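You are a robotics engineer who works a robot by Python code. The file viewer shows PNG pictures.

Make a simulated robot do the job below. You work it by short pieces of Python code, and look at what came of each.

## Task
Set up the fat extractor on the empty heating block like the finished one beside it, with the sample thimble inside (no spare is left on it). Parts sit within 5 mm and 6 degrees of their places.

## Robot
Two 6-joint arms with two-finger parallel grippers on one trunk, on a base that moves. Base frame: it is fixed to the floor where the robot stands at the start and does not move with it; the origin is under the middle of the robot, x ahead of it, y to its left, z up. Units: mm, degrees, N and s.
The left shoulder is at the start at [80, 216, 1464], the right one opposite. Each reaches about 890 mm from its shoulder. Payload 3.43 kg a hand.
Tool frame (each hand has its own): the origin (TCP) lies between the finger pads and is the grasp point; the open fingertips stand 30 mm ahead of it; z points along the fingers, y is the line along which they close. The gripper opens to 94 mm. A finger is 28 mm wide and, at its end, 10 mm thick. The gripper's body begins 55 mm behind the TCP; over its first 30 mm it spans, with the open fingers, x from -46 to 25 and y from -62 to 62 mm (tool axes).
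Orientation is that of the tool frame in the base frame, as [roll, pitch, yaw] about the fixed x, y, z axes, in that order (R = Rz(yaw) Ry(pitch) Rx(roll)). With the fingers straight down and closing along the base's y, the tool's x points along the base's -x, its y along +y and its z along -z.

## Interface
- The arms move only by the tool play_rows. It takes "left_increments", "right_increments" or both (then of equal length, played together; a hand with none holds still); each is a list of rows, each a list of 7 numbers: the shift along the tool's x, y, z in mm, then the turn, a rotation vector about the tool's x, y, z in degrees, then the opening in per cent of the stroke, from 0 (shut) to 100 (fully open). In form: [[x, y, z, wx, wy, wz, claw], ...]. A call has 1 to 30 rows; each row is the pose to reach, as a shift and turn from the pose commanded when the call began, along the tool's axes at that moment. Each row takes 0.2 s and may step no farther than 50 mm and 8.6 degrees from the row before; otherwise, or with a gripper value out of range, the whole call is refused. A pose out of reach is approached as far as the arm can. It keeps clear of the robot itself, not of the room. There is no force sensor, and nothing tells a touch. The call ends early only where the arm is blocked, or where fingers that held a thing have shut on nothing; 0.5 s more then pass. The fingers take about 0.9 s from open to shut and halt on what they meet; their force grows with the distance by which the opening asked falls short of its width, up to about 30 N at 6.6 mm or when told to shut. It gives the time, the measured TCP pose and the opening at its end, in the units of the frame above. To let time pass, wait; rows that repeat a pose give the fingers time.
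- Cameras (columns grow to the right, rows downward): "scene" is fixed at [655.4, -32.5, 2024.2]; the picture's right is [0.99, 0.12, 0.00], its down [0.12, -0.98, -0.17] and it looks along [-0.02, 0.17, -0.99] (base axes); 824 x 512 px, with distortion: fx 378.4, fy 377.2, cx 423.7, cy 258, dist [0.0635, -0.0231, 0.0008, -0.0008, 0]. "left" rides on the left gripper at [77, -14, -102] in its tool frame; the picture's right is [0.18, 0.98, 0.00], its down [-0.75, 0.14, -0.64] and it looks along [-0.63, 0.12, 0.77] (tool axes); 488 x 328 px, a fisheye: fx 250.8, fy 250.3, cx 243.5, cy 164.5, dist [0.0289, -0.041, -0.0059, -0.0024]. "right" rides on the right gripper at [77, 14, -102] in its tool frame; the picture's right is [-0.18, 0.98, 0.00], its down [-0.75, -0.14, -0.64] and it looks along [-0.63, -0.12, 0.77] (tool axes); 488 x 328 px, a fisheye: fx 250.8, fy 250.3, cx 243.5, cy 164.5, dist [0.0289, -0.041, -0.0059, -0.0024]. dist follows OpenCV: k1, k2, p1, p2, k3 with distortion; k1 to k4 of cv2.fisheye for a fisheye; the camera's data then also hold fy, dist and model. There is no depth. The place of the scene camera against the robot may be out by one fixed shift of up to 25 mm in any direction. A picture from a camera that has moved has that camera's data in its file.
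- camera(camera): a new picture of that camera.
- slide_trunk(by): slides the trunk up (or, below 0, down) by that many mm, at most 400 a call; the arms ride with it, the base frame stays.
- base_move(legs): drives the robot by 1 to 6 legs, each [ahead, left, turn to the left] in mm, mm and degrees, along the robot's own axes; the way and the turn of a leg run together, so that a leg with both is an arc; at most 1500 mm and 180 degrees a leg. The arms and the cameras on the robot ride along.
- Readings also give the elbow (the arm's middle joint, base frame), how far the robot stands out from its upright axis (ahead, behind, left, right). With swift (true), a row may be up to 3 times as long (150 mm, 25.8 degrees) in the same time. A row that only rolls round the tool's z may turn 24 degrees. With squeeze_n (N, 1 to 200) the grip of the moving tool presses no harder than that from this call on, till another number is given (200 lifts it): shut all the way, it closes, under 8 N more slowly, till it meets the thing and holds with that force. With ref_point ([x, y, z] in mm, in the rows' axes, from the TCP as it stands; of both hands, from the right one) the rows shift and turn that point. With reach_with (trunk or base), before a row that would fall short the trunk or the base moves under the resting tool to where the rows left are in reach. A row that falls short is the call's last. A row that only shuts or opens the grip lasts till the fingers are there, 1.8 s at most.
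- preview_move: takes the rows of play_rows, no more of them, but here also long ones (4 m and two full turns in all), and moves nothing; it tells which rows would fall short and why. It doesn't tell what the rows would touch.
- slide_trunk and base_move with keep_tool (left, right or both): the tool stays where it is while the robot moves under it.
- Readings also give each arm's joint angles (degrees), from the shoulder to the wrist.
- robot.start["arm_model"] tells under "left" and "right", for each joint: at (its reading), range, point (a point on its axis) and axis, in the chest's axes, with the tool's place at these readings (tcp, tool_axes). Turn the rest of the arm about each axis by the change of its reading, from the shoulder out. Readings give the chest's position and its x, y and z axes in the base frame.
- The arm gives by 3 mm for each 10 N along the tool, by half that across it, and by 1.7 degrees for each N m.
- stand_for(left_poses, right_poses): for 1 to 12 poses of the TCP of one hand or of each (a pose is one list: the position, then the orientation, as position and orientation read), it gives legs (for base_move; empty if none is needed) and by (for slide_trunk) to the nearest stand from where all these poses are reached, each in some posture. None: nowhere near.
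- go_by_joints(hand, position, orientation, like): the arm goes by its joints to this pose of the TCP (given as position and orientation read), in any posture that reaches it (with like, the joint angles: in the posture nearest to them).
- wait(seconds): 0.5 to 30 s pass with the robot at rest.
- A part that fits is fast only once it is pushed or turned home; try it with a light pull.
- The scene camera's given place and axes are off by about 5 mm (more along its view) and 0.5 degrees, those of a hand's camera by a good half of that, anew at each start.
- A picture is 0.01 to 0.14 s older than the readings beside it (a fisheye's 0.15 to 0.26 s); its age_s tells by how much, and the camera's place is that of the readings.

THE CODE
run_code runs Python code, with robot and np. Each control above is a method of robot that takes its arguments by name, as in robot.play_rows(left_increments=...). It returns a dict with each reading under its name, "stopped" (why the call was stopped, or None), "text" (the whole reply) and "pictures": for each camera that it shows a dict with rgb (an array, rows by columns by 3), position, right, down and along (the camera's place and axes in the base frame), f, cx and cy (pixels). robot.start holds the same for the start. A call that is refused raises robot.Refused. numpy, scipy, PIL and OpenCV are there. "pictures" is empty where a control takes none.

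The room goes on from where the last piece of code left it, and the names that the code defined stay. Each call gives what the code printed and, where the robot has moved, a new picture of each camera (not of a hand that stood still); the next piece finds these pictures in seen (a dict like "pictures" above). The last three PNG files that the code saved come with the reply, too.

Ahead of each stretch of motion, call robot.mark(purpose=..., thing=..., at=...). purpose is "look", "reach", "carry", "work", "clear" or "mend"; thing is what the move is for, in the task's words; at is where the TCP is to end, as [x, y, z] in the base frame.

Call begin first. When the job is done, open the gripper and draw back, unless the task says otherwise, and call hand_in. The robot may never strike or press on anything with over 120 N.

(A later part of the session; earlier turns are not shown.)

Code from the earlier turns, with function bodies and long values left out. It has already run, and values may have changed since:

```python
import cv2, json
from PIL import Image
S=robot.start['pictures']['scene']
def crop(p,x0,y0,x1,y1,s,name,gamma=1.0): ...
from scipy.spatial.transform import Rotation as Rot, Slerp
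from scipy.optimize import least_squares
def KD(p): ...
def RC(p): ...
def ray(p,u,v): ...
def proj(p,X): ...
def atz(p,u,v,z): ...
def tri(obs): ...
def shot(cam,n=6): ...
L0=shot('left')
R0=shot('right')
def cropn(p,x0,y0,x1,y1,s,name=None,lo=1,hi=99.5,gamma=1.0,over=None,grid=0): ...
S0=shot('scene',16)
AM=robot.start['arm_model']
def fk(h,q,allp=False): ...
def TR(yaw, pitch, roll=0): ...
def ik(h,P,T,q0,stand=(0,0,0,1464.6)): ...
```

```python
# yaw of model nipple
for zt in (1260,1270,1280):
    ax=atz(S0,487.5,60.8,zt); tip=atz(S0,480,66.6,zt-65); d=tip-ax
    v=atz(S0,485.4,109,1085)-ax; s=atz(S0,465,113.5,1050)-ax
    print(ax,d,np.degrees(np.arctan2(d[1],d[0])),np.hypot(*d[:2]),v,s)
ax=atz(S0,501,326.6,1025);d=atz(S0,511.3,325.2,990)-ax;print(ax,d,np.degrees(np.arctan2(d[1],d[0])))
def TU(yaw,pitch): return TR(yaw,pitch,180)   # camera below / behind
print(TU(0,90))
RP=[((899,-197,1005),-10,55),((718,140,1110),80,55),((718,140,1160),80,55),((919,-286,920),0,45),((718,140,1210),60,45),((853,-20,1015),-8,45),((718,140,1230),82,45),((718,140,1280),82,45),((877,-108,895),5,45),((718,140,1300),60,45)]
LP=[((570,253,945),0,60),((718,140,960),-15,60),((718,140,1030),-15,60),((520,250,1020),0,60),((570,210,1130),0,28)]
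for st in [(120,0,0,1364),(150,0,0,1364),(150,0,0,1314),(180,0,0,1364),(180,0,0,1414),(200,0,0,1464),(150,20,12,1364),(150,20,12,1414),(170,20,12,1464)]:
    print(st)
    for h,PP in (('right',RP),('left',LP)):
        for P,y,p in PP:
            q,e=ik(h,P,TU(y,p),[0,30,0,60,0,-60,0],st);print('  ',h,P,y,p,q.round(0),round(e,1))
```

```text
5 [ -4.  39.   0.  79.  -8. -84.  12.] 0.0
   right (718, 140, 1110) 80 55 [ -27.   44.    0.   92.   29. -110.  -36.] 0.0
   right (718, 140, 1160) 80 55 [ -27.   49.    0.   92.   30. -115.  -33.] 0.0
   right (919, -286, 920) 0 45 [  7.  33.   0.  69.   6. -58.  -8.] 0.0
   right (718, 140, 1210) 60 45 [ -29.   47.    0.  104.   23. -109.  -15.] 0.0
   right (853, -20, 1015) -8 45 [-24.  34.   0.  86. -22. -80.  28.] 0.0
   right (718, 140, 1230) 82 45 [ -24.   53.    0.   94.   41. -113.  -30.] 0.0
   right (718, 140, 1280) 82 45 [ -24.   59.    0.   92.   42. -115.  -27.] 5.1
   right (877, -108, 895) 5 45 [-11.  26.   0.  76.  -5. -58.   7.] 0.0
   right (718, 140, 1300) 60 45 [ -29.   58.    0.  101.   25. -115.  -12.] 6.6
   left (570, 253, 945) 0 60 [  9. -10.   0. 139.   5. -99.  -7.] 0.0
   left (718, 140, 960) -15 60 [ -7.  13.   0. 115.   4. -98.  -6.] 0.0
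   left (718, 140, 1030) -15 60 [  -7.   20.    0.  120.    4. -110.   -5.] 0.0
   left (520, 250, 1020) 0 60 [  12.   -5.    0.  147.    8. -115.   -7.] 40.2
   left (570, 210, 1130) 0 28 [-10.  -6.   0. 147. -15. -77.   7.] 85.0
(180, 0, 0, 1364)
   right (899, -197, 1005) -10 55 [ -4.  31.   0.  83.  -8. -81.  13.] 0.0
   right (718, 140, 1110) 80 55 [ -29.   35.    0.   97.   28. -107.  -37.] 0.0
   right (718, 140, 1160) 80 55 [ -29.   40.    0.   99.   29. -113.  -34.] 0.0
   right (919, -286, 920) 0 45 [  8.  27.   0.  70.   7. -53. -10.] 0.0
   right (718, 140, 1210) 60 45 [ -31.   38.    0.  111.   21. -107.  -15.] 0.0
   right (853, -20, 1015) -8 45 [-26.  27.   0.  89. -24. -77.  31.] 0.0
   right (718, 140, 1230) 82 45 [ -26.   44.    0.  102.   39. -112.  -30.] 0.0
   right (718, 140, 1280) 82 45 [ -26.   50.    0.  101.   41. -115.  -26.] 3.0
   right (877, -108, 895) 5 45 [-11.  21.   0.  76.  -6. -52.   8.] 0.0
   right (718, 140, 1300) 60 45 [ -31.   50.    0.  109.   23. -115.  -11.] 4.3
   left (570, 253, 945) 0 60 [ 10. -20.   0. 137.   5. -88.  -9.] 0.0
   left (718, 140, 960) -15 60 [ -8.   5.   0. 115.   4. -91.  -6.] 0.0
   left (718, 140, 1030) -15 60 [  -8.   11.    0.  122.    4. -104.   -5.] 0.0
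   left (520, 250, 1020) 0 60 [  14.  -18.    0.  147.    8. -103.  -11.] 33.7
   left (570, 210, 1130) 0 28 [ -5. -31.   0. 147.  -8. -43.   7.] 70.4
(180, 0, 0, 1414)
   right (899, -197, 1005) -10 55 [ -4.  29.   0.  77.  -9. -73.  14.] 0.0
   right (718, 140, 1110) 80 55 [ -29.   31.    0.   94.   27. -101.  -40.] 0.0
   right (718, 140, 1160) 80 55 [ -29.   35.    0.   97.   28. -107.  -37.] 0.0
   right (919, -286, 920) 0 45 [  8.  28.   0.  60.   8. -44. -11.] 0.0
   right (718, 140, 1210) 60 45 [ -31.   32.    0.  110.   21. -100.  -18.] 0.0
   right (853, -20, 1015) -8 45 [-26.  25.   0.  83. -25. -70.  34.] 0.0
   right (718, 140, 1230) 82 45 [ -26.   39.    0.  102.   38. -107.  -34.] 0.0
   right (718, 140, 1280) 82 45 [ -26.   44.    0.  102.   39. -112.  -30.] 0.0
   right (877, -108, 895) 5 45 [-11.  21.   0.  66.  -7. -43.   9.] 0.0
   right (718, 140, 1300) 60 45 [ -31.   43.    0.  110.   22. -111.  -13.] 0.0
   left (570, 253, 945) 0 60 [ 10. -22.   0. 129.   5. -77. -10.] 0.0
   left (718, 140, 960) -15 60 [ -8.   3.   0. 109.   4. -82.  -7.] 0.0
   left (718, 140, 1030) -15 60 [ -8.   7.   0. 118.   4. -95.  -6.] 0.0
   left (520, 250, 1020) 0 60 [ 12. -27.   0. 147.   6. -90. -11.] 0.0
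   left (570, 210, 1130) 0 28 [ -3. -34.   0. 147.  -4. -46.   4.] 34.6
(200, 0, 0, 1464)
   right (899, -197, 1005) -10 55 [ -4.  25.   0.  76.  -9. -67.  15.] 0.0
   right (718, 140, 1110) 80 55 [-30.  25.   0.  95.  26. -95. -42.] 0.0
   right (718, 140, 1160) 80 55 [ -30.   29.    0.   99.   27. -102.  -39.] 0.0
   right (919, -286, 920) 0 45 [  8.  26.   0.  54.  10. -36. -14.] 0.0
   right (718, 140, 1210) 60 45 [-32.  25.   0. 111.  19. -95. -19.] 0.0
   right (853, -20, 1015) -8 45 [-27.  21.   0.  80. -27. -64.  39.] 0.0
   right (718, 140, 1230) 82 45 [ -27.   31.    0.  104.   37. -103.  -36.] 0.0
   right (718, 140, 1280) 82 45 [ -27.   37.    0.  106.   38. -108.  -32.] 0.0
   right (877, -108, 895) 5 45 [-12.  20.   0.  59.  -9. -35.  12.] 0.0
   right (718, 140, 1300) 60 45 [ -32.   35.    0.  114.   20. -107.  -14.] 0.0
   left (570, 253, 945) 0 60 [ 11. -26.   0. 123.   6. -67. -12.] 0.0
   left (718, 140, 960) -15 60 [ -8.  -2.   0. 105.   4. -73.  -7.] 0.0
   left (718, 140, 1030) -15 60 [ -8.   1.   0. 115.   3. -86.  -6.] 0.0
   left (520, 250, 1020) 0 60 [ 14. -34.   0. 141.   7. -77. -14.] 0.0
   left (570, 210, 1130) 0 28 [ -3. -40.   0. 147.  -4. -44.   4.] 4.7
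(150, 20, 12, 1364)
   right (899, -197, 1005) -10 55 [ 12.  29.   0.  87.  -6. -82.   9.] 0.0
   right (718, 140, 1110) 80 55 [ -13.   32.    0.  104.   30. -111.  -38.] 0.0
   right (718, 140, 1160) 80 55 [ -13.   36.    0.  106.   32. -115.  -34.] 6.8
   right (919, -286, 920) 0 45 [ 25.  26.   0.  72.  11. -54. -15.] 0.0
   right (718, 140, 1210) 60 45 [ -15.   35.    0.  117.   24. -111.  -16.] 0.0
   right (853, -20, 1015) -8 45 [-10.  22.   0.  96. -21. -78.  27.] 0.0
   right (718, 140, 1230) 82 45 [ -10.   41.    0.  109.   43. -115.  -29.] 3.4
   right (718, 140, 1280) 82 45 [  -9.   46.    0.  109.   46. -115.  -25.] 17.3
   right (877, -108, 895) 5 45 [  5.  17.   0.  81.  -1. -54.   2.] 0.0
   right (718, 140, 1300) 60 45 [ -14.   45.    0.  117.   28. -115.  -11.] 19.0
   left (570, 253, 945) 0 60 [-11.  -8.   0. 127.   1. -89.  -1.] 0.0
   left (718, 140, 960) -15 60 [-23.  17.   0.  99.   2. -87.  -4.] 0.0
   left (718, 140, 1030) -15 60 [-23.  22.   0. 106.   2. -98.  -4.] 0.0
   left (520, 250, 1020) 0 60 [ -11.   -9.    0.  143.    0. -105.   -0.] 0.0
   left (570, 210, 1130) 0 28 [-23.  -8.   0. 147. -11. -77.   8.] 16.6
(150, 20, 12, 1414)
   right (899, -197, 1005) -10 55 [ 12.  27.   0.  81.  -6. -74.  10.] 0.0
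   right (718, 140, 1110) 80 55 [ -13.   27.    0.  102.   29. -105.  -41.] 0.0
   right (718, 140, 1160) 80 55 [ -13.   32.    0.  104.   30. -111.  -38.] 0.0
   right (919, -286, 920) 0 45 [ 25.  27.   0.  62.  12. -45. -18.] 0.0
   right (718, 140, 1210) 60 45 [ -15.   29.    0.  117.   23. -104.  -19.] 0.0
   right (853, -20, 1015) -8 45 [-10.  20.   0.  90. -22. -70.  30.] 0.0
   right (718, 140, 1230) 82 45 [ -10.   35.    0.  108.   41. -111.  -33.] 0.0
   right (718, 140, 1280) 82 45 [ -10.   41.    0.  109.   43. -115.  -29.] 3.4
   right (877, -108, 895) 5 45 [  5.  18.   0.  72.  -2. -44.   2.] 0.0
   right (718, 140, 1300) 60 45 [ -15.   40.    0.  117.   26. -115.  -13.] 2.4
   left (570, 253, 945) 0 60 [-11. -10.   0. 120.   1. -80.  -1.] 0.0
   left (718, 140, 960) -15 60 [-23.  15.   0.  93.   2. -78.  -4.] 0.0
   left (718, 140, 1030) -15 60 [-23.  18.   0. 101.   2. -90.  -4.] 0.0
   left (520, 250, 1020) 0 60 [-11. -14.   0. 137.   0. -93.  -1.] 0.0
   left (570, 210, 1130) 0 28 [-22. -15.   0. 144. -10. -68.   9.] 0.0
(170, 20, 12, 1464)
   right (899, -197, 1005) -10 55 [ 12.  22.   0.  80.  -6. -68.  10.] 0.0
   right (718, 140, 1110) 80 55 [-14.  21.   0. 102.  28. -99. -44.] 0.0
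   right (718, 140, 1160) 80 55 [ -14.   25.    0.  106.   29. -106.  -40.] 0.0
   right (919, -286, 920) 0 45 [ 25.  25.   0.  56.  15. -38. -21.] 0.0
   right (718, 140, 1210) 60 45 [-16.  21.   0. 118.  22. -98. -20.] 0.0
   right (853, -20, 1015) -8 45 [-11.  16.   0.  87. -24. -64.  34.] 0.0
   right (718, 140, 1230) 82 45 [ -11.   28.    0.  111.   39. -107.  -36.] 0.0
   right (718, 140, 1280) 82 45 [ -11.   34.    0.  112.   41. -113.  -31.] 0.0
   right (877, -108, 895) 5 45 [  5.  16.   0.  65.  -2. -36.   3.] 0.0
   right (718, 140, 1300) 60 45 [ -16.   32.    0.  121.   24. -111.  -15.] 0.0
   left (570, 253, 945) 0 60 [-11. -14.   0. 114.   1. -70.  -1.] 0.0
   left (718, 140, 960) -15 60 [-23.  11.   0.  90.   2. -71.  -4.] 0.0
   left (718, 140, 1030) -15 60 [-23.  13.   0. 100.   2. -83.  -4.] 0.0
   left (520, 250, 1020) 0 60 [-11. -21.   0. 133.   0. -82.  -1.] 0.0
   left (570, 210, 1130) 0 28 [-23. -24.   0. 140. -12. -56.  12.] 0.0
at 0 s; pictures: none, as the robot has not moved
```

```python
for zt in (1260,1270,1280):
    ax=atz(S0,487.5,60.8,zt); tip=atz(S0,480,66.6,zt-65); d=tip-ax
    v=atz(S0,485.4,109,1085)-ax; s=atz(S0,465,113.5,1050)-ax
    print(ax,d,np.degrees(np.arctan2(d[1],d[0])),np.hypot(*d[:2]),v,s)
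ax=atz(S0,501,326.6,1025);d=atz(S0,511.3,325.2,990)-ax;print(ax,d,np.degrees(np.arctan2(d[1],d[0])))
a,b=atz(S0,372.5,113,838),atz(S0,403.5,482,838);print(a,b,np.degrees(np.arctan2(b[0]-a[0],a[1]-b[1])))
print('base front',atz(S0,338,272,200),atz(S0,326,340,200))
print('wall foot',atz(S0,290,202,0),atz(S0,378,194,0))
def eul(T): return [float(x) for x in Rot.from_matrix(T).as_euler('xyz',degrees=True)]
print(robot.stand_for(left_poses=[list(P)+eul(TU(y,p)) for P,y,p in LP[:3]],right_poses=[list(P)+eul(TU(y,p)) for P,y,p in RP]))
print([a for a in dir(robot) if not a.startswith('_')])
r=robot.camera(camera='scene');print(r['text'])
```

```text
[ 725.69  552.82 1260.  ] [-10.28  32.71 -65.  ] 107.45214808123178 34.29304476356451 [  24.64   -6.09 -175.  ] [ -26.41   -4.36 -210.  ]
[ 724.77  545.16 1270.  ] [-10.09  32.92 -65.  ] 107.03805035055414 34.43150955021648 [  25.56    1.57 -185.  ] [ -25.49    3.3  -220.  ]
[ 723.85  537.5  1280.  ] [ -9.89  33.13 -65.  ] 106.62729108674561 34.57175840071399 [  26.48    9.23 -195.  ] [ -24.57   10.96 -230.  ]
[ 855.36  -19.81 1025.  ] [ 33.93   7.59 -35.  ] 12.611522630665096
[399.52 638.33 838.  ] [ 653.18 -482.32  838.  ] 12.753723920745069
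base front [214.54 154.26 200.  ] [ 211.6  -170.06  200.  ]
wall foot [-156.05  528.9     0.  ] [316.93 635.72   0.  ]
{'stopped': None, 'text': 'legs: [[225.0, -150.0, 0.0], [0.0, 0.0, 15.0]]\nby: -100.0', 'legs': [[225.0, -150.0, 0.0], [0.0, 0.0, 15.0]], 'by': -100.0, 'pictures': {}}
['Refused', 'start']
taken
at 0 s; pictures: scene
```

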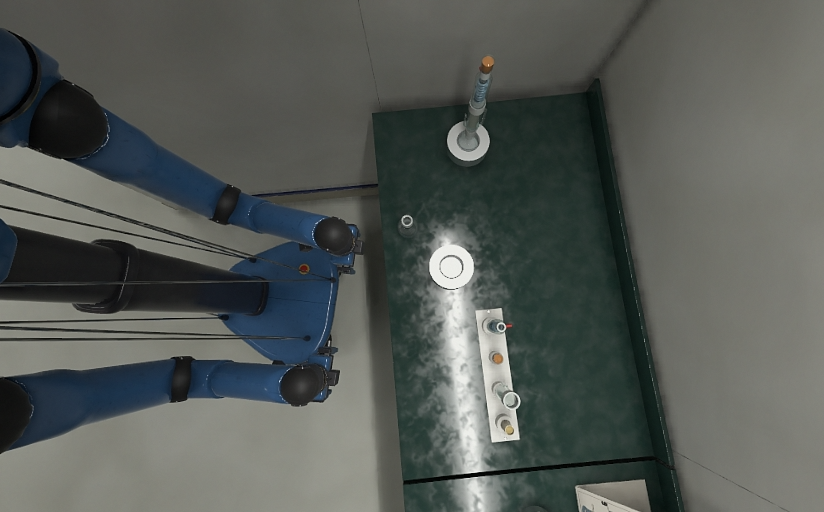

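```python
ST=dict(robot.start)
def meas(h,r=None):
    r=r or ST
    return np.array(r[h+'_position'],float),Rot.from_euler('xyz',r[h+'_orientation'],degrees=True).as_matrix()
CMD={h:list(meas(h))+[100.] for h in ('left','right')}
def plan(h,wps,v=200.,w=36.,acc=450.,blend=40.,vend=None):
    # wps: (P,T or None,claw or None); corners rounded, smooth speed
    P0,T0,c0=CMD[h];Ps=[P0];Ts=[T0];cs=[c0]
    for P,T,c in wps:
        Ps.append(np.array(P,float));Ts.append(Ts[-1] if T is None else T);cs.append(cs[-1] if c is None else c)
    k=v/w
    X=np.array([np.r_[T0.T@(P-P0),np.degrees(Rot.from_matrix(T0.T@T).as_rotvec()),c] for P,T,c in zip(Ps,Ts,cs)])
    ln=lambda d:np.maximum(np.linalg.norm(d[...,:3],axis=-1),k*np.linalg.norm(d[...,3:6],axis=-1))
    pts=[X[0]]
    bl=blend if hasattr(blend,'__len__') else [blend]*(len(X)-2)
    for i in range(1,len(X)-1):
        la,lb=ln(X[i]-X[i-1]),ln(X[i+1]-X[i])
        a=X[i]+(X[i-1]-X[i])*min(bl[i-1]/la,.5);b=X[i]+(X[i+1]-X[i])*min(bl[i-1]/lb,.5 if i<len(X)-2 else .9)
        for t in np.linspace(0,1,15): pts.append((1-t)**2*a+2*t*(1-t)*X[i]+t*t*b)
    pts.append(X[-1]);pts=np.array(pts)
    s=np.r_[0,np.cumsum(ln(np.diff(pts,axis=0))+1e-9)];Ltot=s[-1]
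    ss=np.linspace(0,Ltot,2001);sm=(ss[1:]+ss[:-1])/2
    vv=np.minimum(v,np.minimum(np.sqrt(2*acc*sm),np.sqrt(2*acc*(Ltot-sm))))
    tt=np.r_[0,np.cumsum(np.diff(ss)/vv)];n=max(1,int(np.ceil(tt[-1]/.2)))
    sr=np.interp(np.arange(1,n+1)/n*tt[-1],tt,ss)
    rows=np.array([np.interp(sr,s,pts[:,j]) for j in range(7)]).T
    rows[:,6]=np.clip(rows[:,6],0,100)
    return rows,[Ps[-1],Ts[-1],cs[-1]]
def rowposes(h,rows):
    P0,T0,_=CMD[h];return [(P0+T0@r[:3],T0@Rot.from_rotvec(np.radians(r[3:6])).as_matrix()) for r in rows]
def report(r,hs):
    global ST
    ST=r;print('stopped:',r['stopped'],'t',r['time'],'chest',r['chest position'])
    for h in hs:
        P,T=meas(h,r);print(h,P,'cmd',CMD[h][0],'rot err',np.degrees(Rot.from_matrix(T@CMD[h][1].T).as_rotvec()),'grip',r[h+'_grip_width'],r[h+'_joint angles'])
    if r['stopped']: print(r['text'])
def go(h,wps,sq=None,**kw):
    rows,end=plan(h,wps,**kw)
    a={h+'_increments':rows.round(3).tolist()}
    if sq: a['squeeze_n']=sq
    r=robot.play_rows(**a);CMD[h]=end;print(len(rows),'rows');report(r,[h]);return r
def prev(h,wps,**kw):
    rows,end=plan(h,wps,**kw);print(len(rows),robot.preview_move(**{h+'_increments':rows.round(3).tolist()})['text'])
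def grip(h,c,sq=None):
    a={h+'_increments':[[0,0,0,0,0,0,c]]}
    if sq: a['squeeze_n']=sq
    r=robot.play_rows(**a);CMD[h][2]=c;report(r,[h]);return r
W=[((515,250,1030),TU(-5,60),None)]
prev('left',W)
robot.mark(purpose='reach',thing='flask',at=[570,253,940])
r=go('left',W);print(r['text'])
L1=shot('left');S1=shot('scene',3)
print({a:b for a,b in L1.items() if a!='rgb'})
cropn(L1,0,0,488,328,3,'a.png',gamma=.8,grid=20)
```

```text
7 every row is in reach
7 rows
stopped: None t 1.9 chest [-0.3, -0.6, 1464.6]
left [ 514.7  249.1 1029.1] cmd [ 515.  250. 1030.] rot err [ 0.01  0.1  -0.  ] grip 94.0 [7.3, -0.7, 0.0, 116.6, 6.0, -86.6, -11.0]
time: 1.9
left_position: [514.7, 249.1, 1029.1]
left_orientation: [180.0, 29.9, 175.0]
left_grip_width: 94.0
left_joint angles: [7.3, -0.7, 0.0, 116.6, 6.0, -86.6, -11.0]
left_elbow: [112.0, 219.4, 1099.4]
right_position: [424.8, -178.4, 998.7]
right_orientation: [-180.0, 0.1, -179.9]
right_grip_width: 94.0
right_joint angles: [-6.0, 0.9, 0.0, 114.3, 0.0, -115.1, 6.0]
right_elbow: [122.3, -211.6, 1102.1]
left joints allow a turn about the tool's z of: [160.0, -180.0]
trunk travel left (down, up): [-795.0, 45.0]
robot x, y, heading: [3.7, 3.7, 0.1]
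stands out: [545.0, 332.0, 315.0, 304.0]
chest position: [-0.3, -0.6, 1464.6]
chest axes: [[1.0, 0.0, -0.0001], [0.0, 1.0, 0.0001], [0.0001, -0.0001, 1.0]]
{'position': array([ 395.8,  244.9, 1077.4]), 'right': array([-0.07,  0.99, -0.09]), 'down': array([0.35, 0.11, 0.93]), 'along': array([ 0.94,  0.04, -0.35]), 'f': 250.8, 'cx': 243.5, 'cy': 164.5, 'fy': 250.3, 'dist': array([ 0.03, -0.04, -0.01, -0.  ]), 'model': 'fisheye', 'age_s': 0.233}
at 2 s; pictures: scene, left, a.png
```

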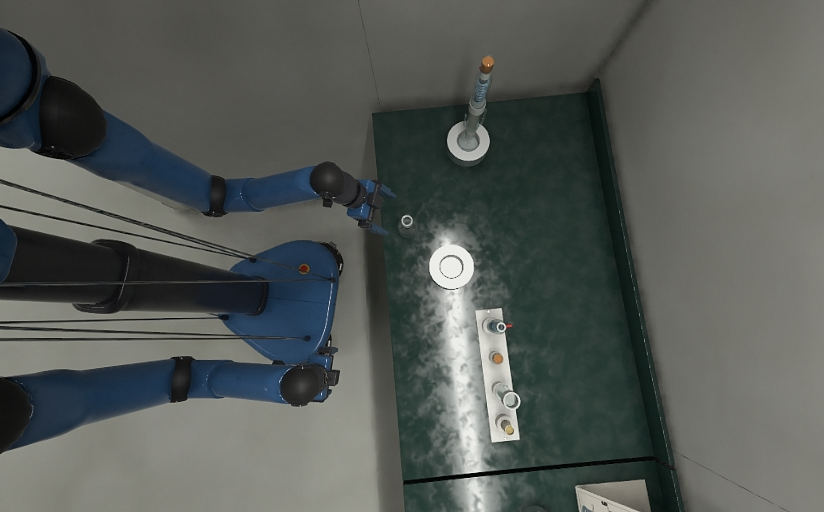

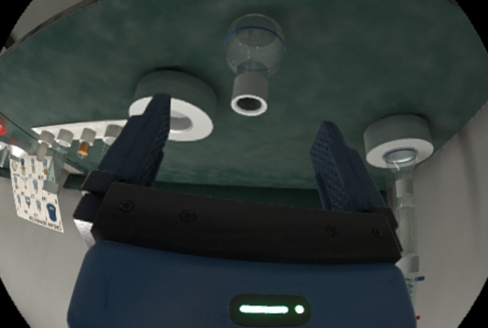

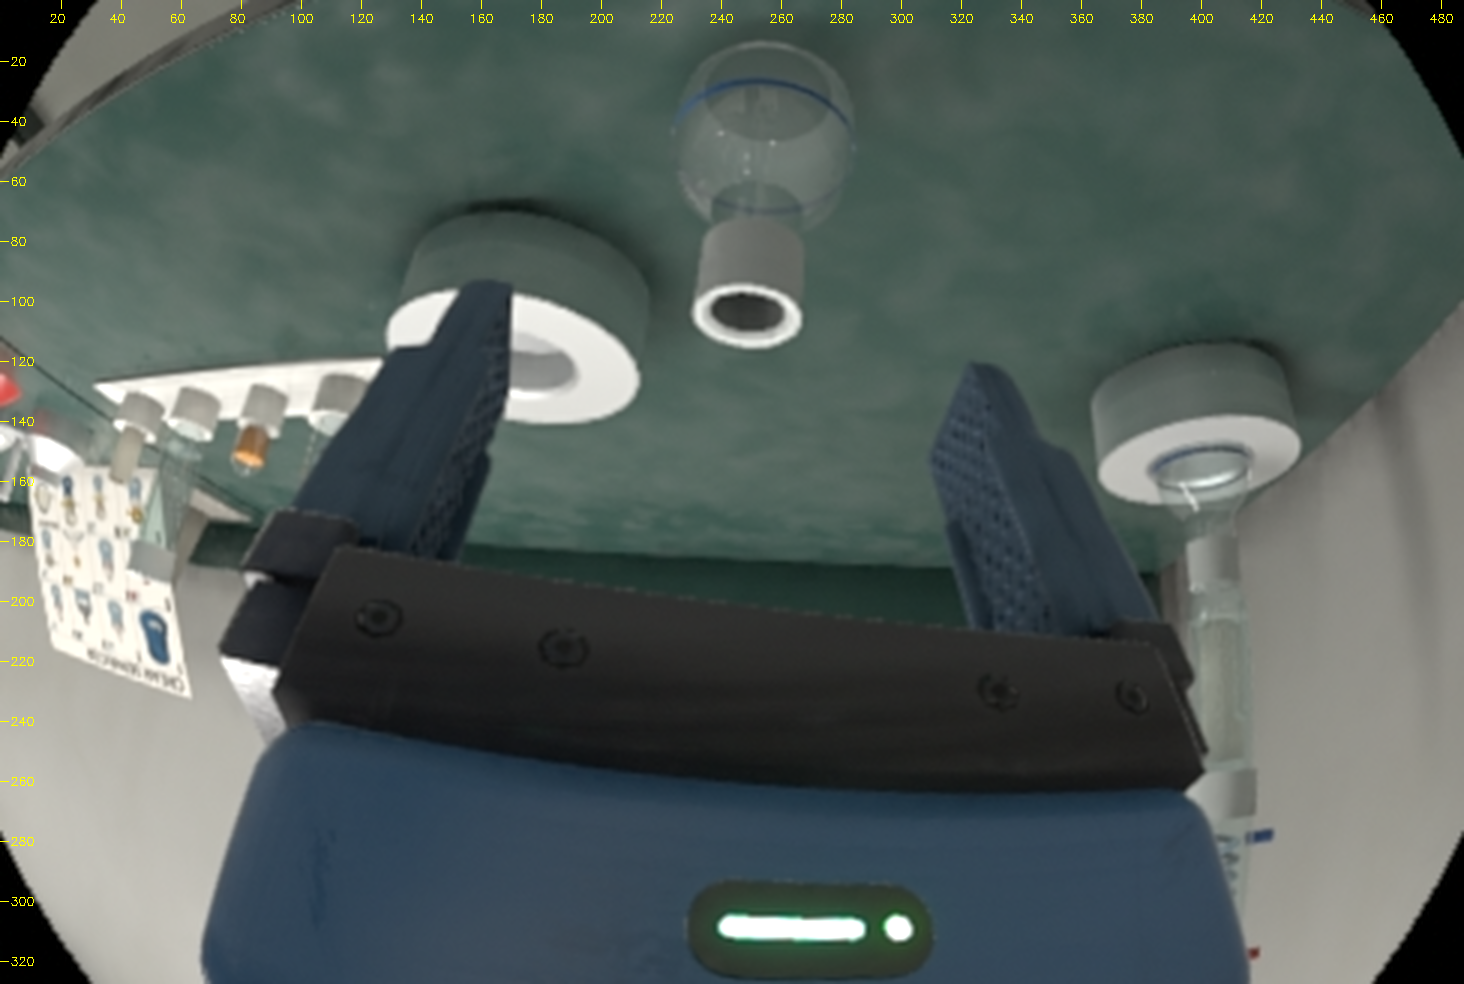

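```python
from scipy.ndimage import map_coordinates, gaussian_filter
def circ(c,r,n=90,a0=0,a1=360):
    a=np.radians(np.linspace(a0,a1,n,endpoint=False));return np.c_[c[0]+r*np.cos(a),c[1]+r*np.sin(a),np.full(n,c[2])]
def gray(p): return p['rgb'].astype(np.float32).mean(2)
def snap(p,uv,nrm,pol,rng=2.5,thr=8,g=None):
    g=gray(p) if g is None else g;out=[];t=np.arange(-rng-1,rng+1.01,.1)
    for q,n in zip(uv,nrm):
        pr=map_coordinates(g,[q[1]+t*n[1],q[0]+t*n[0]],order=3,mode='nearest',prefilter=False)
        d=np.gradient(pr,.1);d=np.abs(d) if pol==0 else pol*d
        i=10+np.argmax(d[10:-10])
        if d[i]>thr and 10<i<len(t)-11: out.append(q+t[i]*n)
    return np.array(out).reshape(-1,2)
def ell_edges(p,pts,pol=-1,rng=2,n=72,keep=None,thr=8,g=None):
    (cx,cy),(a,b),an=cv2.fitEllipse(np.array(pts,np.float32));t=np.linspace(0,2*np.pi,n,endpoint=False)
    R=Rot.from_euler('z',an,degrees=True).as_matrix()[:2,:2]
    uv=np.c_[a/2*np.cos(t),b/2*np.sin(t)]@R.T+[cx,cy];nr=np.c_[np.cos(t)/a,np.sin(t)/b]@R.T;nr/=np.linalg.norm(nr,axis=1)[:,None]
    if keep: m=np.array([keep(*q) for q in uv]);uv,nr=uv[m],nr[m]
    return snap(p,uv,nr,pol,rng,thr,g)
def circ_edges(p,c,r,pol=-1,rng=2,n=72,keep=None,a0=0,a1=360,thr=8,g=None):
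    uv=proj(p,circ(c,r,n,a0,a1));u2=proj(p,circ(c,r,n,a0+.1,a1+.1));uo=proj(p,circ(c,r+.1,n,a0,a1))
    tg=u2-uv;nr=np.c_[tg[:,1],-tg[:,0]];nr/=np.linalg.norm(nr,axis=1)[:,None];nr*=np.sign(((uo-uv)*nr).sum(1))[:,None]
    if keep: m=np.array([keep(*q) for q in uv]);uv,nr=uv[m],nr[m]
    return snap(p,uv,nr,pol,rng,thr,g)
def c2(u,v,r): return circ((u,v,0),r,12)[:,:2]
E={}
E['S0','blk']=ell_edges(S0,c2(451.2,266.4,22.3),keep=lambda u,v:v>252,thr=15)
E['S0','hole']=ell_edges(S0,c2(451,266.3,12),pol=1,rng=1.2,keep=lambda u,v:v<268)
E['S0','blk2']=ell_edges(S0,[(446.6,140),(489.6,140),(468,160.3),(452,154),(484,154),(455,123.6),(483,125.5)],keep=lambda u,v:v>124)
E['S0','fl']=ell_edges(S0,c2(406.6,220.2,5.9))
E['S0','ext']=ell_edges(S0,c2(511.3,400.4,8.8),rng=1.5,thr=20)
E['S0','con']=ell_edges(S0,c2(501,326.6,4.8),rng=1.2,thr=20)
E['R0','blk']=ell_edges(R0,np.array([(188,690),(260,750),(480,672),(695,400),(630,333),(400,440)])/9+[389.5,159.5])
E['L1','blk']=ell_edges(L1,np.array([(387,335),(410,298),(450,288),(570,305),(640,380),(600,417),(530,422)])/3-.5,keep=lambda u,v:u>173 or (u<149 and v<113))
E['L1','blk2']=ell_edges(L1,np.array([(1098,470),(1140,432),(1230,415),(1301,445),(1270,481),(1140,502)])/3-.5,keep=lambda u,v:not(382<u<422 and v>152))
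E['L1','fl']=ell_edges(L1,np.array([(693,313),(715,290),(750,284),(802,317),(785,341),(750,349)])/3-.5)
E['L1','flin']=ell_edges(L1,np.array([(711,310),(725,296),(750,292),(785,313),(772,328),(748,332)])/3-.5,pol=1)
ov=lambda n:[(v,(255,0,0)) for k,v in E.items() if k[0]==n and len(v)]
P,T=meas('left')
tips=[P+T@np.array([x,y,z]) for x in (-14,0,14) for y in (-47,47,-57,57) for z in (30,)]
cropn(S0,390,110,525,415,4,'a.png',over=ov('S0'));cropn(L1,110,0,440,200,5,'b.png',over=ov('L1')+[(proj(L1,tips),(0,255,0))],grid=20,gamma=.7);cropn(R0,390,160,488,260,7,'c.png',over=ov('R0'))
```

```text
at 2 s; pictures: a.png, b.png, c.png
```

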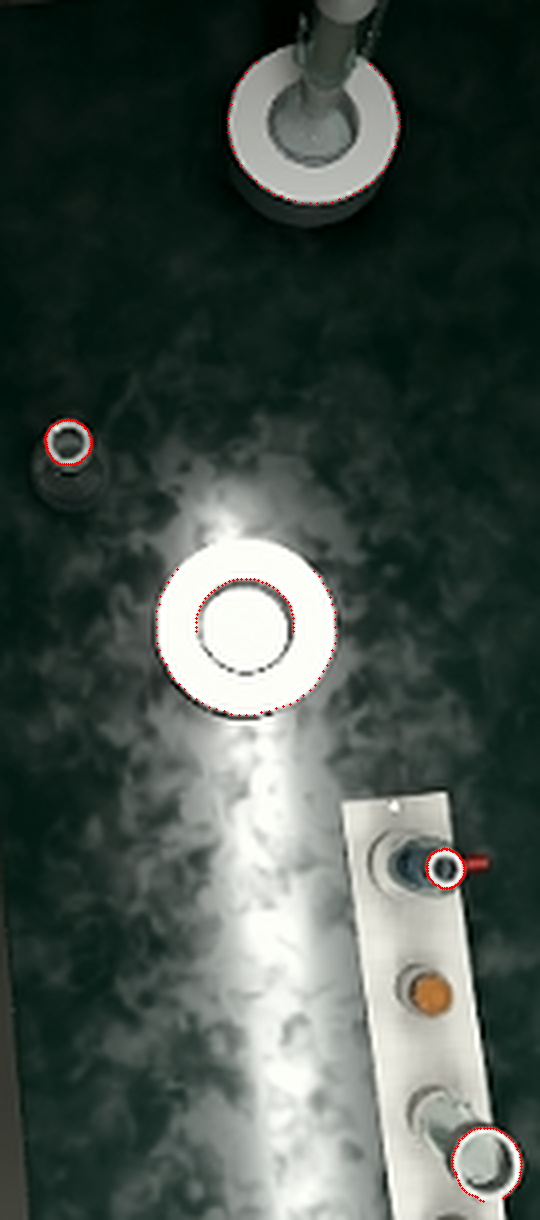

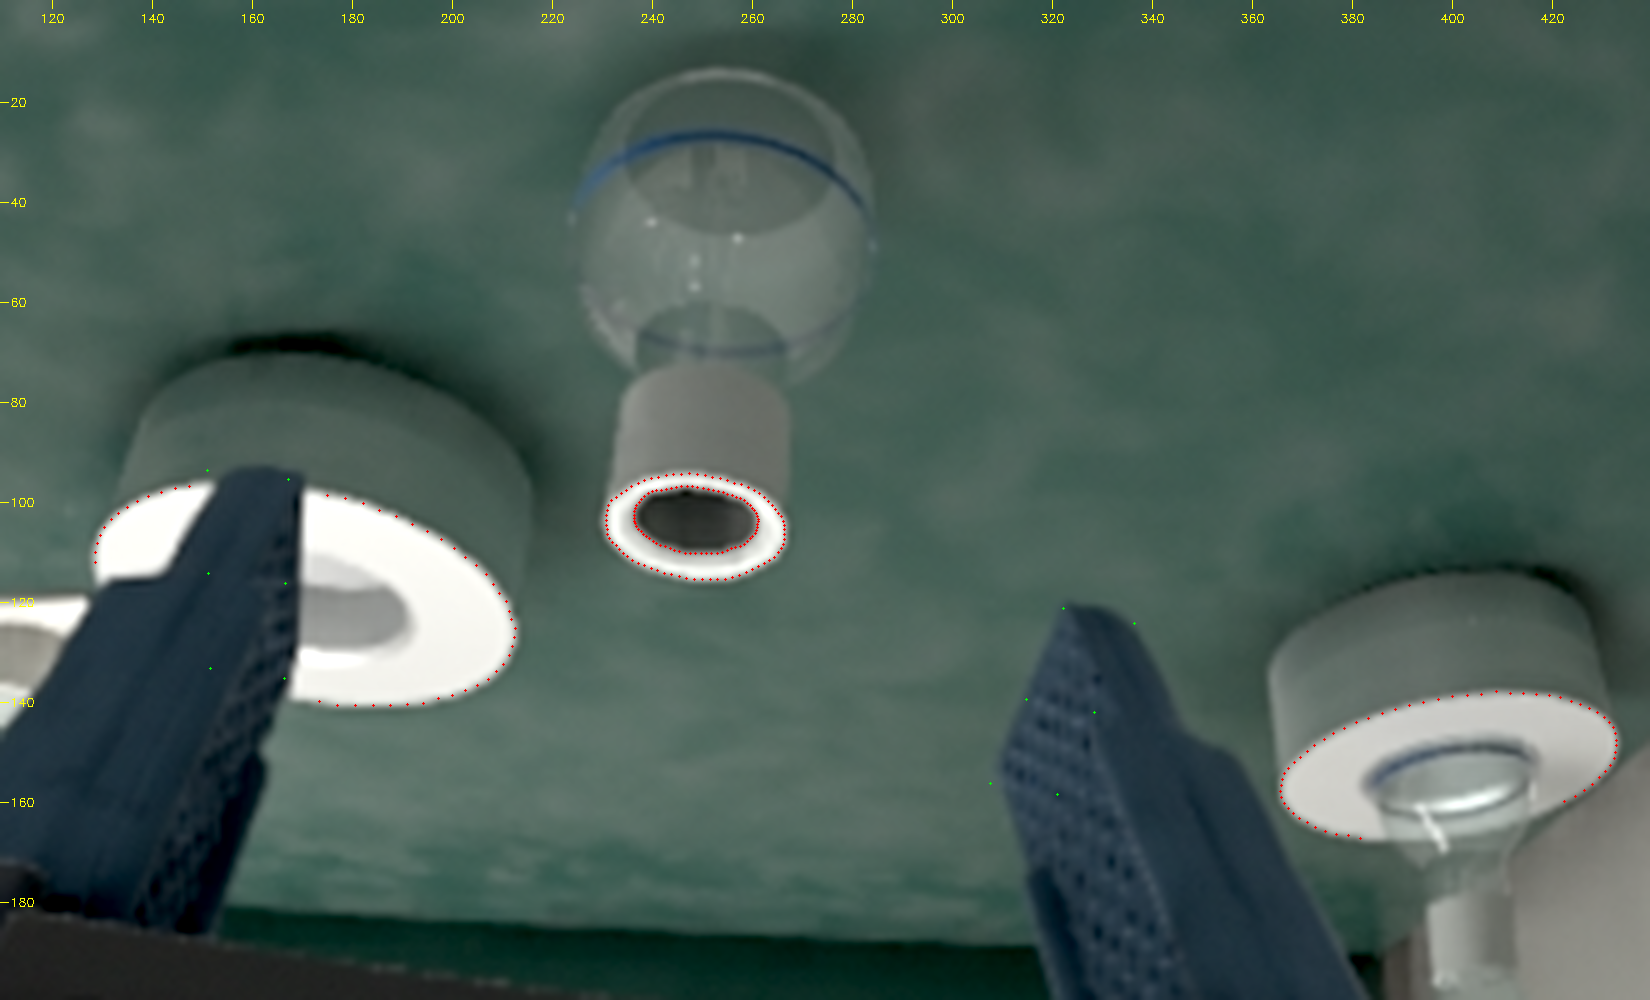

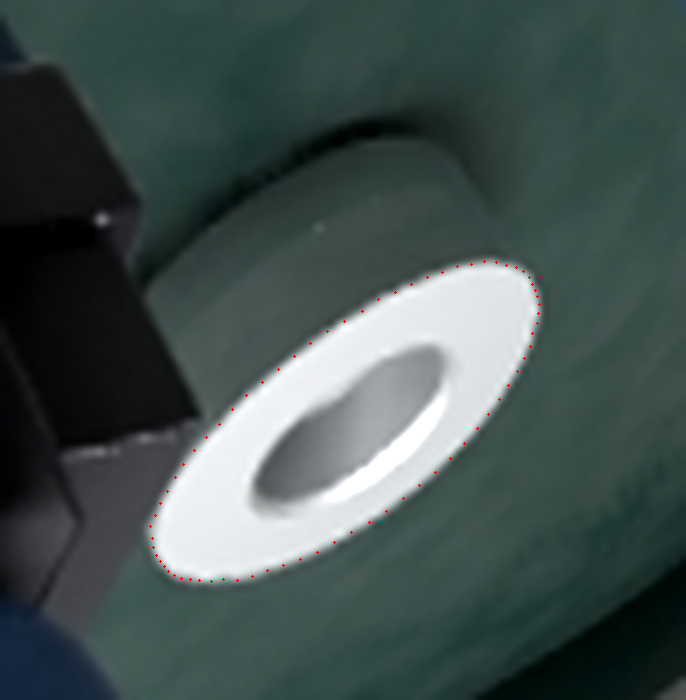

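```python
PIC={'S0':S0,'L0':L0,'R0':R0,'L1':L1}
TP={'L0':meas('left',robot.start),'R0':meas('right',robot.start),'L1':meas('left')}
PAR={}  # name:[value,prior,sigma]
def par(n,v,s=100.): PAR[n]=[float(v),float(v),s]
for c,sp,sr in (('S',12,.4),('L',2,.25),('R',2,.25)):
    for i in range(3): par(f'{c}t{i}',0,sp);par(f'{c}r{i}',0,sr)
    par(c+'b',.1,.2)
def addpic(n,p):
    PIC[n]=p
    if n[0]!='S':
        for i in range(3): par(f'{n}t{i}',0,.6);par(f'{n}r{i}',0,.08)
for n in list(PIC): addpic(n,PIC[n])
for n,v in dict(bx=718,by=140,bz=893,br=67,hr=36,mx=725,my=549,fx=570,fy=253,fz=950,fr=16,fri=12,ex=899,ey=-197,ez=1012,er=24,cx=853,cy=-20,cz=1025,cr=13,k1x=891,k1y=-343,kz=845,tx=919,ty=-286,tz=927).items(): par(n,v)
par('fw',13,1);par('ft',30,.7)
CIR={'blk':('bx','by','bz','br'),'hole':('bx','by','bz','hr'),'blk2':('mx','my','bz','br'),'fl':('fx','fy','fz','fr'),'flin':('fx','fy','fz','fri'),'ext':('ex','ey','ez','er'),'con':('cx','cy','cz','cr')}
PTS=[('S0',('k1x','k1y','kz'),(491.3,442),.5),('L0',('k1x','k1y','kz'),(31,228.8),.7),('L1',('k1x','k1y','kz'),(30.5,127.5),.7),
     ('L0',('ex','ey','ez'),(54.7,303),.8),('S0',('tx','ty','tz'),(509,429.5),.5),('L0',('tx','ty','tz'),(40.5,265),1)]
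NOM={'L':dict(position=np.array([77,-14,-102.]),right=[.1839,.9829,0],down=[-.7529,.1409,-.6428],along=[-.6318,.1182,.766]),'R':dict(position=np.array([77,14,-102.]),right=[-.1839,.9829,0],down=[-.7529,-.1409,-.6428],along=[-.6318,-.1182,.766])}
TIPS={'L':[((1,-47),(169.7,94.3)),((1,47),(323.3,120)),((-1,47),(309.6,152))],'R':[((1,47),(315.8,91.3)),((1,-47),(159.5,119)),((-1,-47),(173.2,152))]}
def V(): return {k:v[0] for k,v in PAR.items()}
def adj(p,t,r):
    R=RC(p);q=dict(p);q['position']=p['position']+R@t;R=R@Rot.from_rotvec(np.radians(r)).as_matrix();q['right'],q['down'],q['along']=R.T;return q
def cam(n,v=None,p=None):
    v=v or V();c=n[0];p=p or PIC[n]
    t=np.array([v[f'{c}t{i}']+(v.get(f'{n}t{i}',0) if len(n)>1 else 0) for i in range(3)]);r=np.array([v[f'{c}r{i}']+(v.get(f'{n}r{i}',0) if len(n)>1 else 0) for i in range(3)])
    return adj(p,t,r)
def toolcam(c,v=None): return cam(c,v,{**PIC[c+'0'],**NOM[c]})
def cdist(p,c,r,uv):
    n=120;m=proj(p,circ(c,r,n));i=np.argmin(((uv[:,None]-((m+np.roll(m,-1,0))/2)[None])**2).sum(2),1)
    a=m[i];b=m[(i+1)%n];t=b-a;t/=np.linalg.norm(t,axis=1)[:,None];d=(uv-a)[:,0]*t[:,1]-(uv-a)[:,1]*t[:,0]
    ar=np.sum(m[:,0]*np.roll(m[:,1],-1)-m[:,1]*np.roll(m[:,0],-1));return d*np.sign(ar)
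EXTRA=[]
def solve(show=True):
    ks=list(PAR);pri=np.array([PAR[k][1] for k in ks]);sg=np.array([PAR[k][2] for k in ks])
    def f(x,verb=False):
        v=dict(zip(ks,x));C={n:cam(n,v) for n in PIC};R=[(x-pri)/sg]
        for (n,c),uv in E.items():
            if c not in CIR or len(uv)==0: continue
            a=[v[k] for k in CIR[c]];d=cdist(C[n],a[:3],a[3],uv)-v[n[0]+'b']*(-1 if c.endswith('in') or c=='hole' else 1)
            R.append(d/(.25*np.sqrt(max(1,len(uv)/8))))
            if verb: print(n,c,len(uv),d.mean().round(2),d.std().round(2),end=' | ')
        for n,k,uv,s in PTS:
            d=proj(C[n],[v[j] for j in k])[0]-uv;R.append(d/s)
            if verb: print(n,k[0],d,end=' | ')
        for c in 'LR':
            d=proj(toolcam(c,v),[(s*v['fw'],y,v['ft']) for (s,y),_ in TIPS[c]])-[u for _,u in TIPS[c]];R.append(d.ravel()/.8)
            if verb: print(c,'tips',d.ravel(),end=' | ')
        for g in EXTRA:
            d=np.atleast_1d(g(v,C));R.append(d)
            if verb: print('x',d[:6],end=' | ')
        return np.concatenate(R)
    r=least_squares(f,[PAR[k][0] for k in ks],x_scale=np.minimum(sg,3),diff_step=None,max_nfev=15,loss='soft_l1',f_scale=2)
    sd=np.sqrt(np.diag(np.linalg.inv(r.jac.T@r.jac)))
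    for k,x in zip(ks,r.x): PAR[k][0]=float(x)
    if show:
        f(r.x,True);print();print(', '.join(f'{k}={x:.1f}±{s:.1f}' if k[0].islower() else f'{k}={x:.2f}' for k,x,s in zip(ks,r.x,sd) if not (k[0].isupper() and k[1].isdigit())))
del E['L1','flin']
solve()
C=cam('L1');v=V()
print('blue ring / base near edge');
for z in (835,840,845): print(z,atz(C,254.5,13.3,z),atz(C,256,46.5,z),atz(C,235,30,z),atz(C,276,32,z),np.hypot(*(atz(C,170,69.5,z)[:2]-[v['bx'],v['by']])))
for z in (870,875,880): print(z,atz(C,253,26.5,z),atz(C,255,70,z),atz(C,224,44,z),atz(C,284.3,48,z))
```

```text
S0 blk 53 -0.0 0.16 | S0 hole 39 0.0 0.19 | S0 blk2 56 -0.02 0.1 | S0 fl 72 0.03 0.09 | S0 ext 67 -0.0 0.11 | S0 con 72 -0.0 0.07 | R0 blk 72 0.02 0.12 | L1 blk 48 -0.02 0.12 | L1 blk2 58 0.03 0.1 | L1 fl 72 0.01 0.17 | S0 k1x [-0.19  0.16] | L0 k1x [0.32 0.41] | L1 k1x [ 0.1  -0.23] | L0 ex [-0.3  -0.07] | S0 tx [-0.01  0.01] | L0 tx [0.04 0.01] | L tips [-0.01 -0.   -0.31 -0.15 -0.04  0.2 ] | R tips [ 0.02  0.25 -0.06 -0.15  0.39 -0.25] | 
St0=9.49, Sr0=-0.33, St1=-3.21, Sr1=0.07, St2=15.82, Sr2=0.81, Sb=0.12, Lt0=-1.74, Lr0=0.04, Lt1=0.03, Lr1=0.15, Lt2=-0.93, Lr2=0.12, Lb=0.19, Rt0=3.21, Rr0=-0.13, Rt1=-0.04, Rr1=-0.08, Rt2=2.50, Rr2=0.22, Rb=0.19, bx=726.4±2.3, by=139.2±1.0, bz=895.7±1.5, br=66.1±0.4, hr=36.3±0.5, mx=740.2±2.4, my=541.2±2.6, fx=583.5±1.6, fy=251.0±0.8, fz=949.7±1.3, fr=16.2±0.2, fri=12.0±100.0, ex=901.2±4.2, ey=-198.7±2.7, ez=1012.2±3.1, er=21.0±0.3, cx=860.3±19.8, cy=-21.8±1.9, cz=1026.4±98.1, cr=11.7±1.2, k1x=890.1±4.7, k1y=-344.9±3.9, kz=848.4±3.1, tx=919.9±4.8, ty=-287.0±3.5, tz=926.2±4.2, fw=12.9±0.3, ft=29.7±0.7
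blue ring / base near edge
835 [563.92 247.22 835.  ] [615.83 254.76 835.  ] [592.27 227.01 835.  ] [587.36 275.28 835.  ] 50.928400664198826
840 [560.44 247.14 840.  ] [611.28 254.53 840.  ] [588.2  227.35 840.  ] [583.4  274.62 840.  ] 56.52657913140114
845 [556.96 247.06 845.  ] [606.73 254.29 845.  ] [584.14 227.68 845.  ] [579.44 273.96 845.  ] 62.239699879582716
870 [556.51 246.96 870.  ] [622.68 256.38 870.  ] [585.36 218.47 870.  ] [580.21 283.33 870.  ]
875 [552.62 246.87 875.  ] [617.2  256.06 875.  ] [580.78 219.06 875.  ] [575.75 282.37 875.  ]
880 [548.73 246.78 880.  ] [611.72 255.75 880.  ] [576.2  219.66 880.  ] [571.3 281.4 880. ]
at 2 s; pictures: none, as the robot has not moved
```

```python
def side(p,xy,z0,z1,hw=50,s=4,name=None,lo=1,hi=99.5,gamma=1.,step=10,axis=True):
    # picture resampled on the upright plane through xy that faces the camera
    d=np.array(xy,float)-p['position'][:2];D=np.linalg.norm(d);d/=D;rt=np.array([d[1],-d[0]])
    a=np.arange(-hw*s,hw*s)/s;z=z1-np.arange((z1-z0)*s)/s;A,Z=np.meshgrid(a,z)
    X=np.c_[xy[0]+A.ravel()*rt[0],xy[1]+A.ravel()*rt[1],Z.ravel()];uv=proj(p,X).astype(np.float32)
    c=cv2.remap(p['rgb'].astype(np.float32),uv[:,0].reshape(A.shape),uv[:,1].reshape(A.shape),cv2.INTER_LANCZOS4)
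    l,h=np.percentile(c,lo),np.percentile(c,hi);c=np.ascontiguousarray((255*np.clip((c-l)/(h-l),0,1)**gamma).astype(np.uint8))
    for zz in range((z0//step+1)*step,z1,step):
        Y=int((z1-zz)*s);cv2.line(c,(0,Y),(8,Y),(255,255,0),1);cv2.putText(c,str(zz),(10,Y+4),0,.4,(255,255,0),1)
        if axis: cv2.circle(c,(hw*s,Y),1,(255,0,0),-1)
    for aa in range(-(hw//10)*10,hw,10):
        Xx=int((aa+hw)*s);cv2.line(c,(Xx,0),(Xx,8),(255,255,0),1)
    print('cam',p['position'],'dist',round(D,1),'right',rt)
    if name: Image.fromarray(c).save(name)
    return c
v=V()
a=side(cam('L1'),(v['mx'],v['my']),840,1240,70,3,gamma=1.2);b=side(cam('S0'),(v['mx'],v['my']),880,1280,70,3)
c=side(cam('L1'),(v['fx'],v['fy']),800,1200,70,3)
Image.fromarray(np.hstack([a,b,c])).save('a.png')
side(cam('L1'),(890,-150),830,1060,140,4,'b.png')
print(atz(cam('S0'),487.5,60.8,1260),atz(cam('S0'),487.5,60.8,1270))
print([atz(cam('L1'),180,117.3,z)[:2]-[v['bx'],v['by']] for z in (860,865,870,875)])
```

```text
cam [ 394.85  243.19 1077.88] dist 456.2 right [ 0.65 -0.76]
cam [ 664.11  -25.59 2009.14] dist 571.9 right [ 0.99 -0.13]
cam [ 394.85  243.19 1077.88] dist 188.8 right [ 0.04 -1.  ]
cam [ 394.85  243.19 1077.88] dist 632.3 right [-0.62 -0.78]
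[ 740.46  540.3  1260.  ] [ 739.44  532.75 1270.  ]
[array([46.8 ,  1.77]), array([38.12,  4.11]), array([29.44,  6.46]), array([20.75,  8.8 ])]
at 2 s; pictures: a.png, b.png
```

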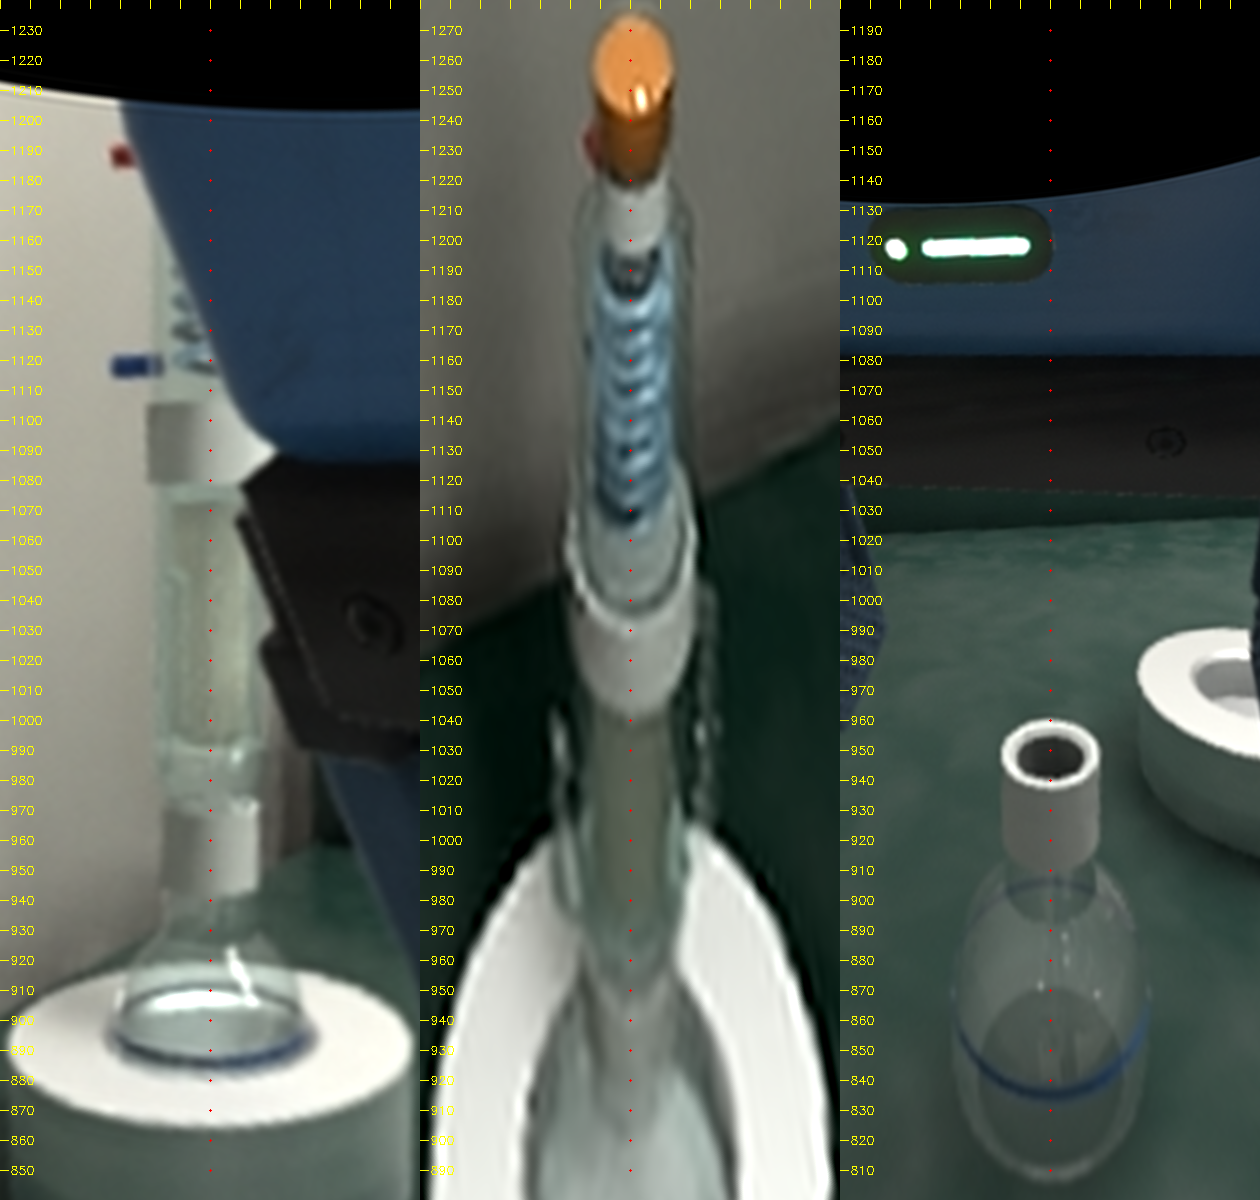

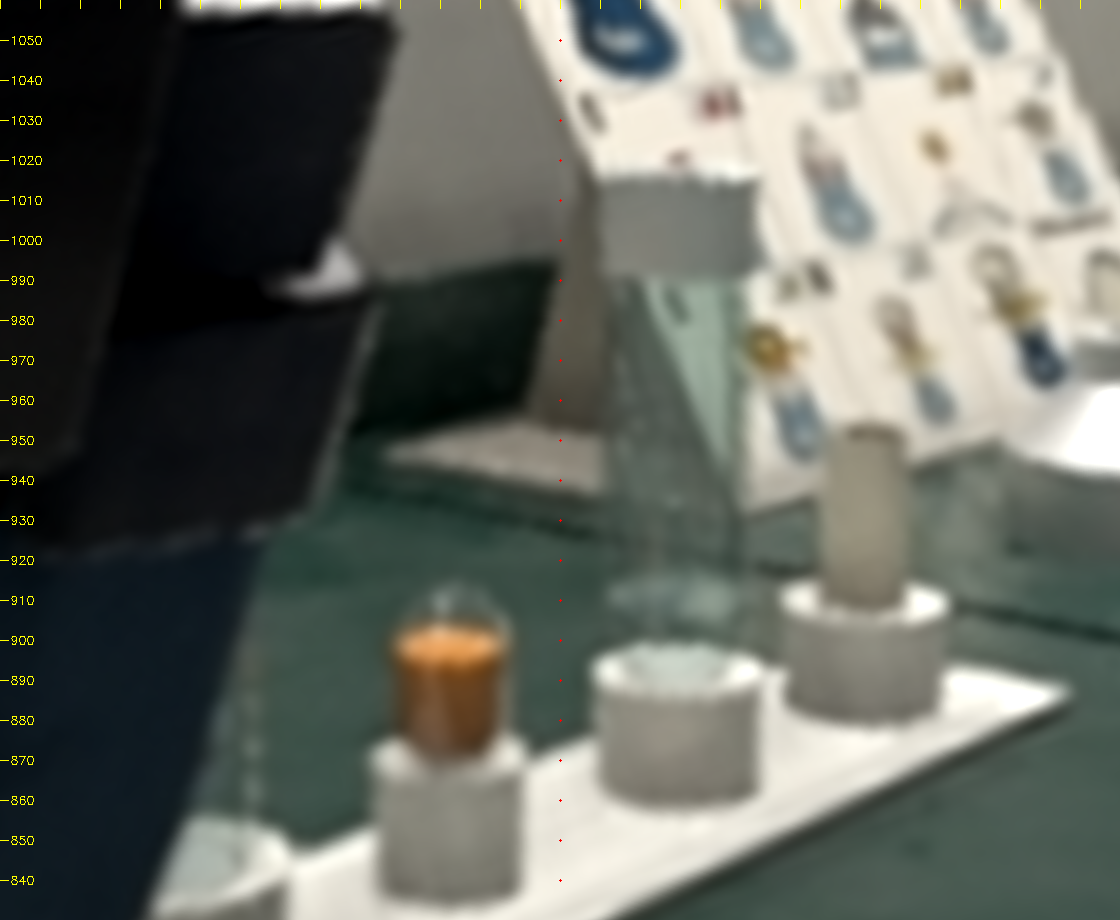

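```python
robot.mark(purpose='reach',thing='flask',at=[583.5,251,944])
r=go('left',[((583.5,251.3,944.5),TU(-5,60),58)],v=160)
def take(h,n,k=6):
    p=shot(h,k);addpic(n,p);TP[n]=meas(h);return p
L2=take('left','L2');v=V();C=cam('L2')
def ovs(C,names): 
    v=V();return [(proj(C,circ([v[k] for k in CIR[n][:3]],v[CIR[n][3]],60)),(255,0,0)) for n in names]
cropn(L2,0,0,488,328,3,'a.png',gamma=.8,grid=20,over=ovs(C,['blk','hole','blk2','fl']))
```

```text
6 rows
stopped: None t 3.6 chest [-0.2, -0.5, 1464.6]
left [583.5 250.6 943.9] cmd [583.5 251.3 944.5] rot err [ 0.16 -0.11 -0.1 ] grip 54.8 [6.2, 7.5, 0.0, 91.3, 5.8, -69.3, -11.9]
at 4 s; pictures: scene, left, a.png
```

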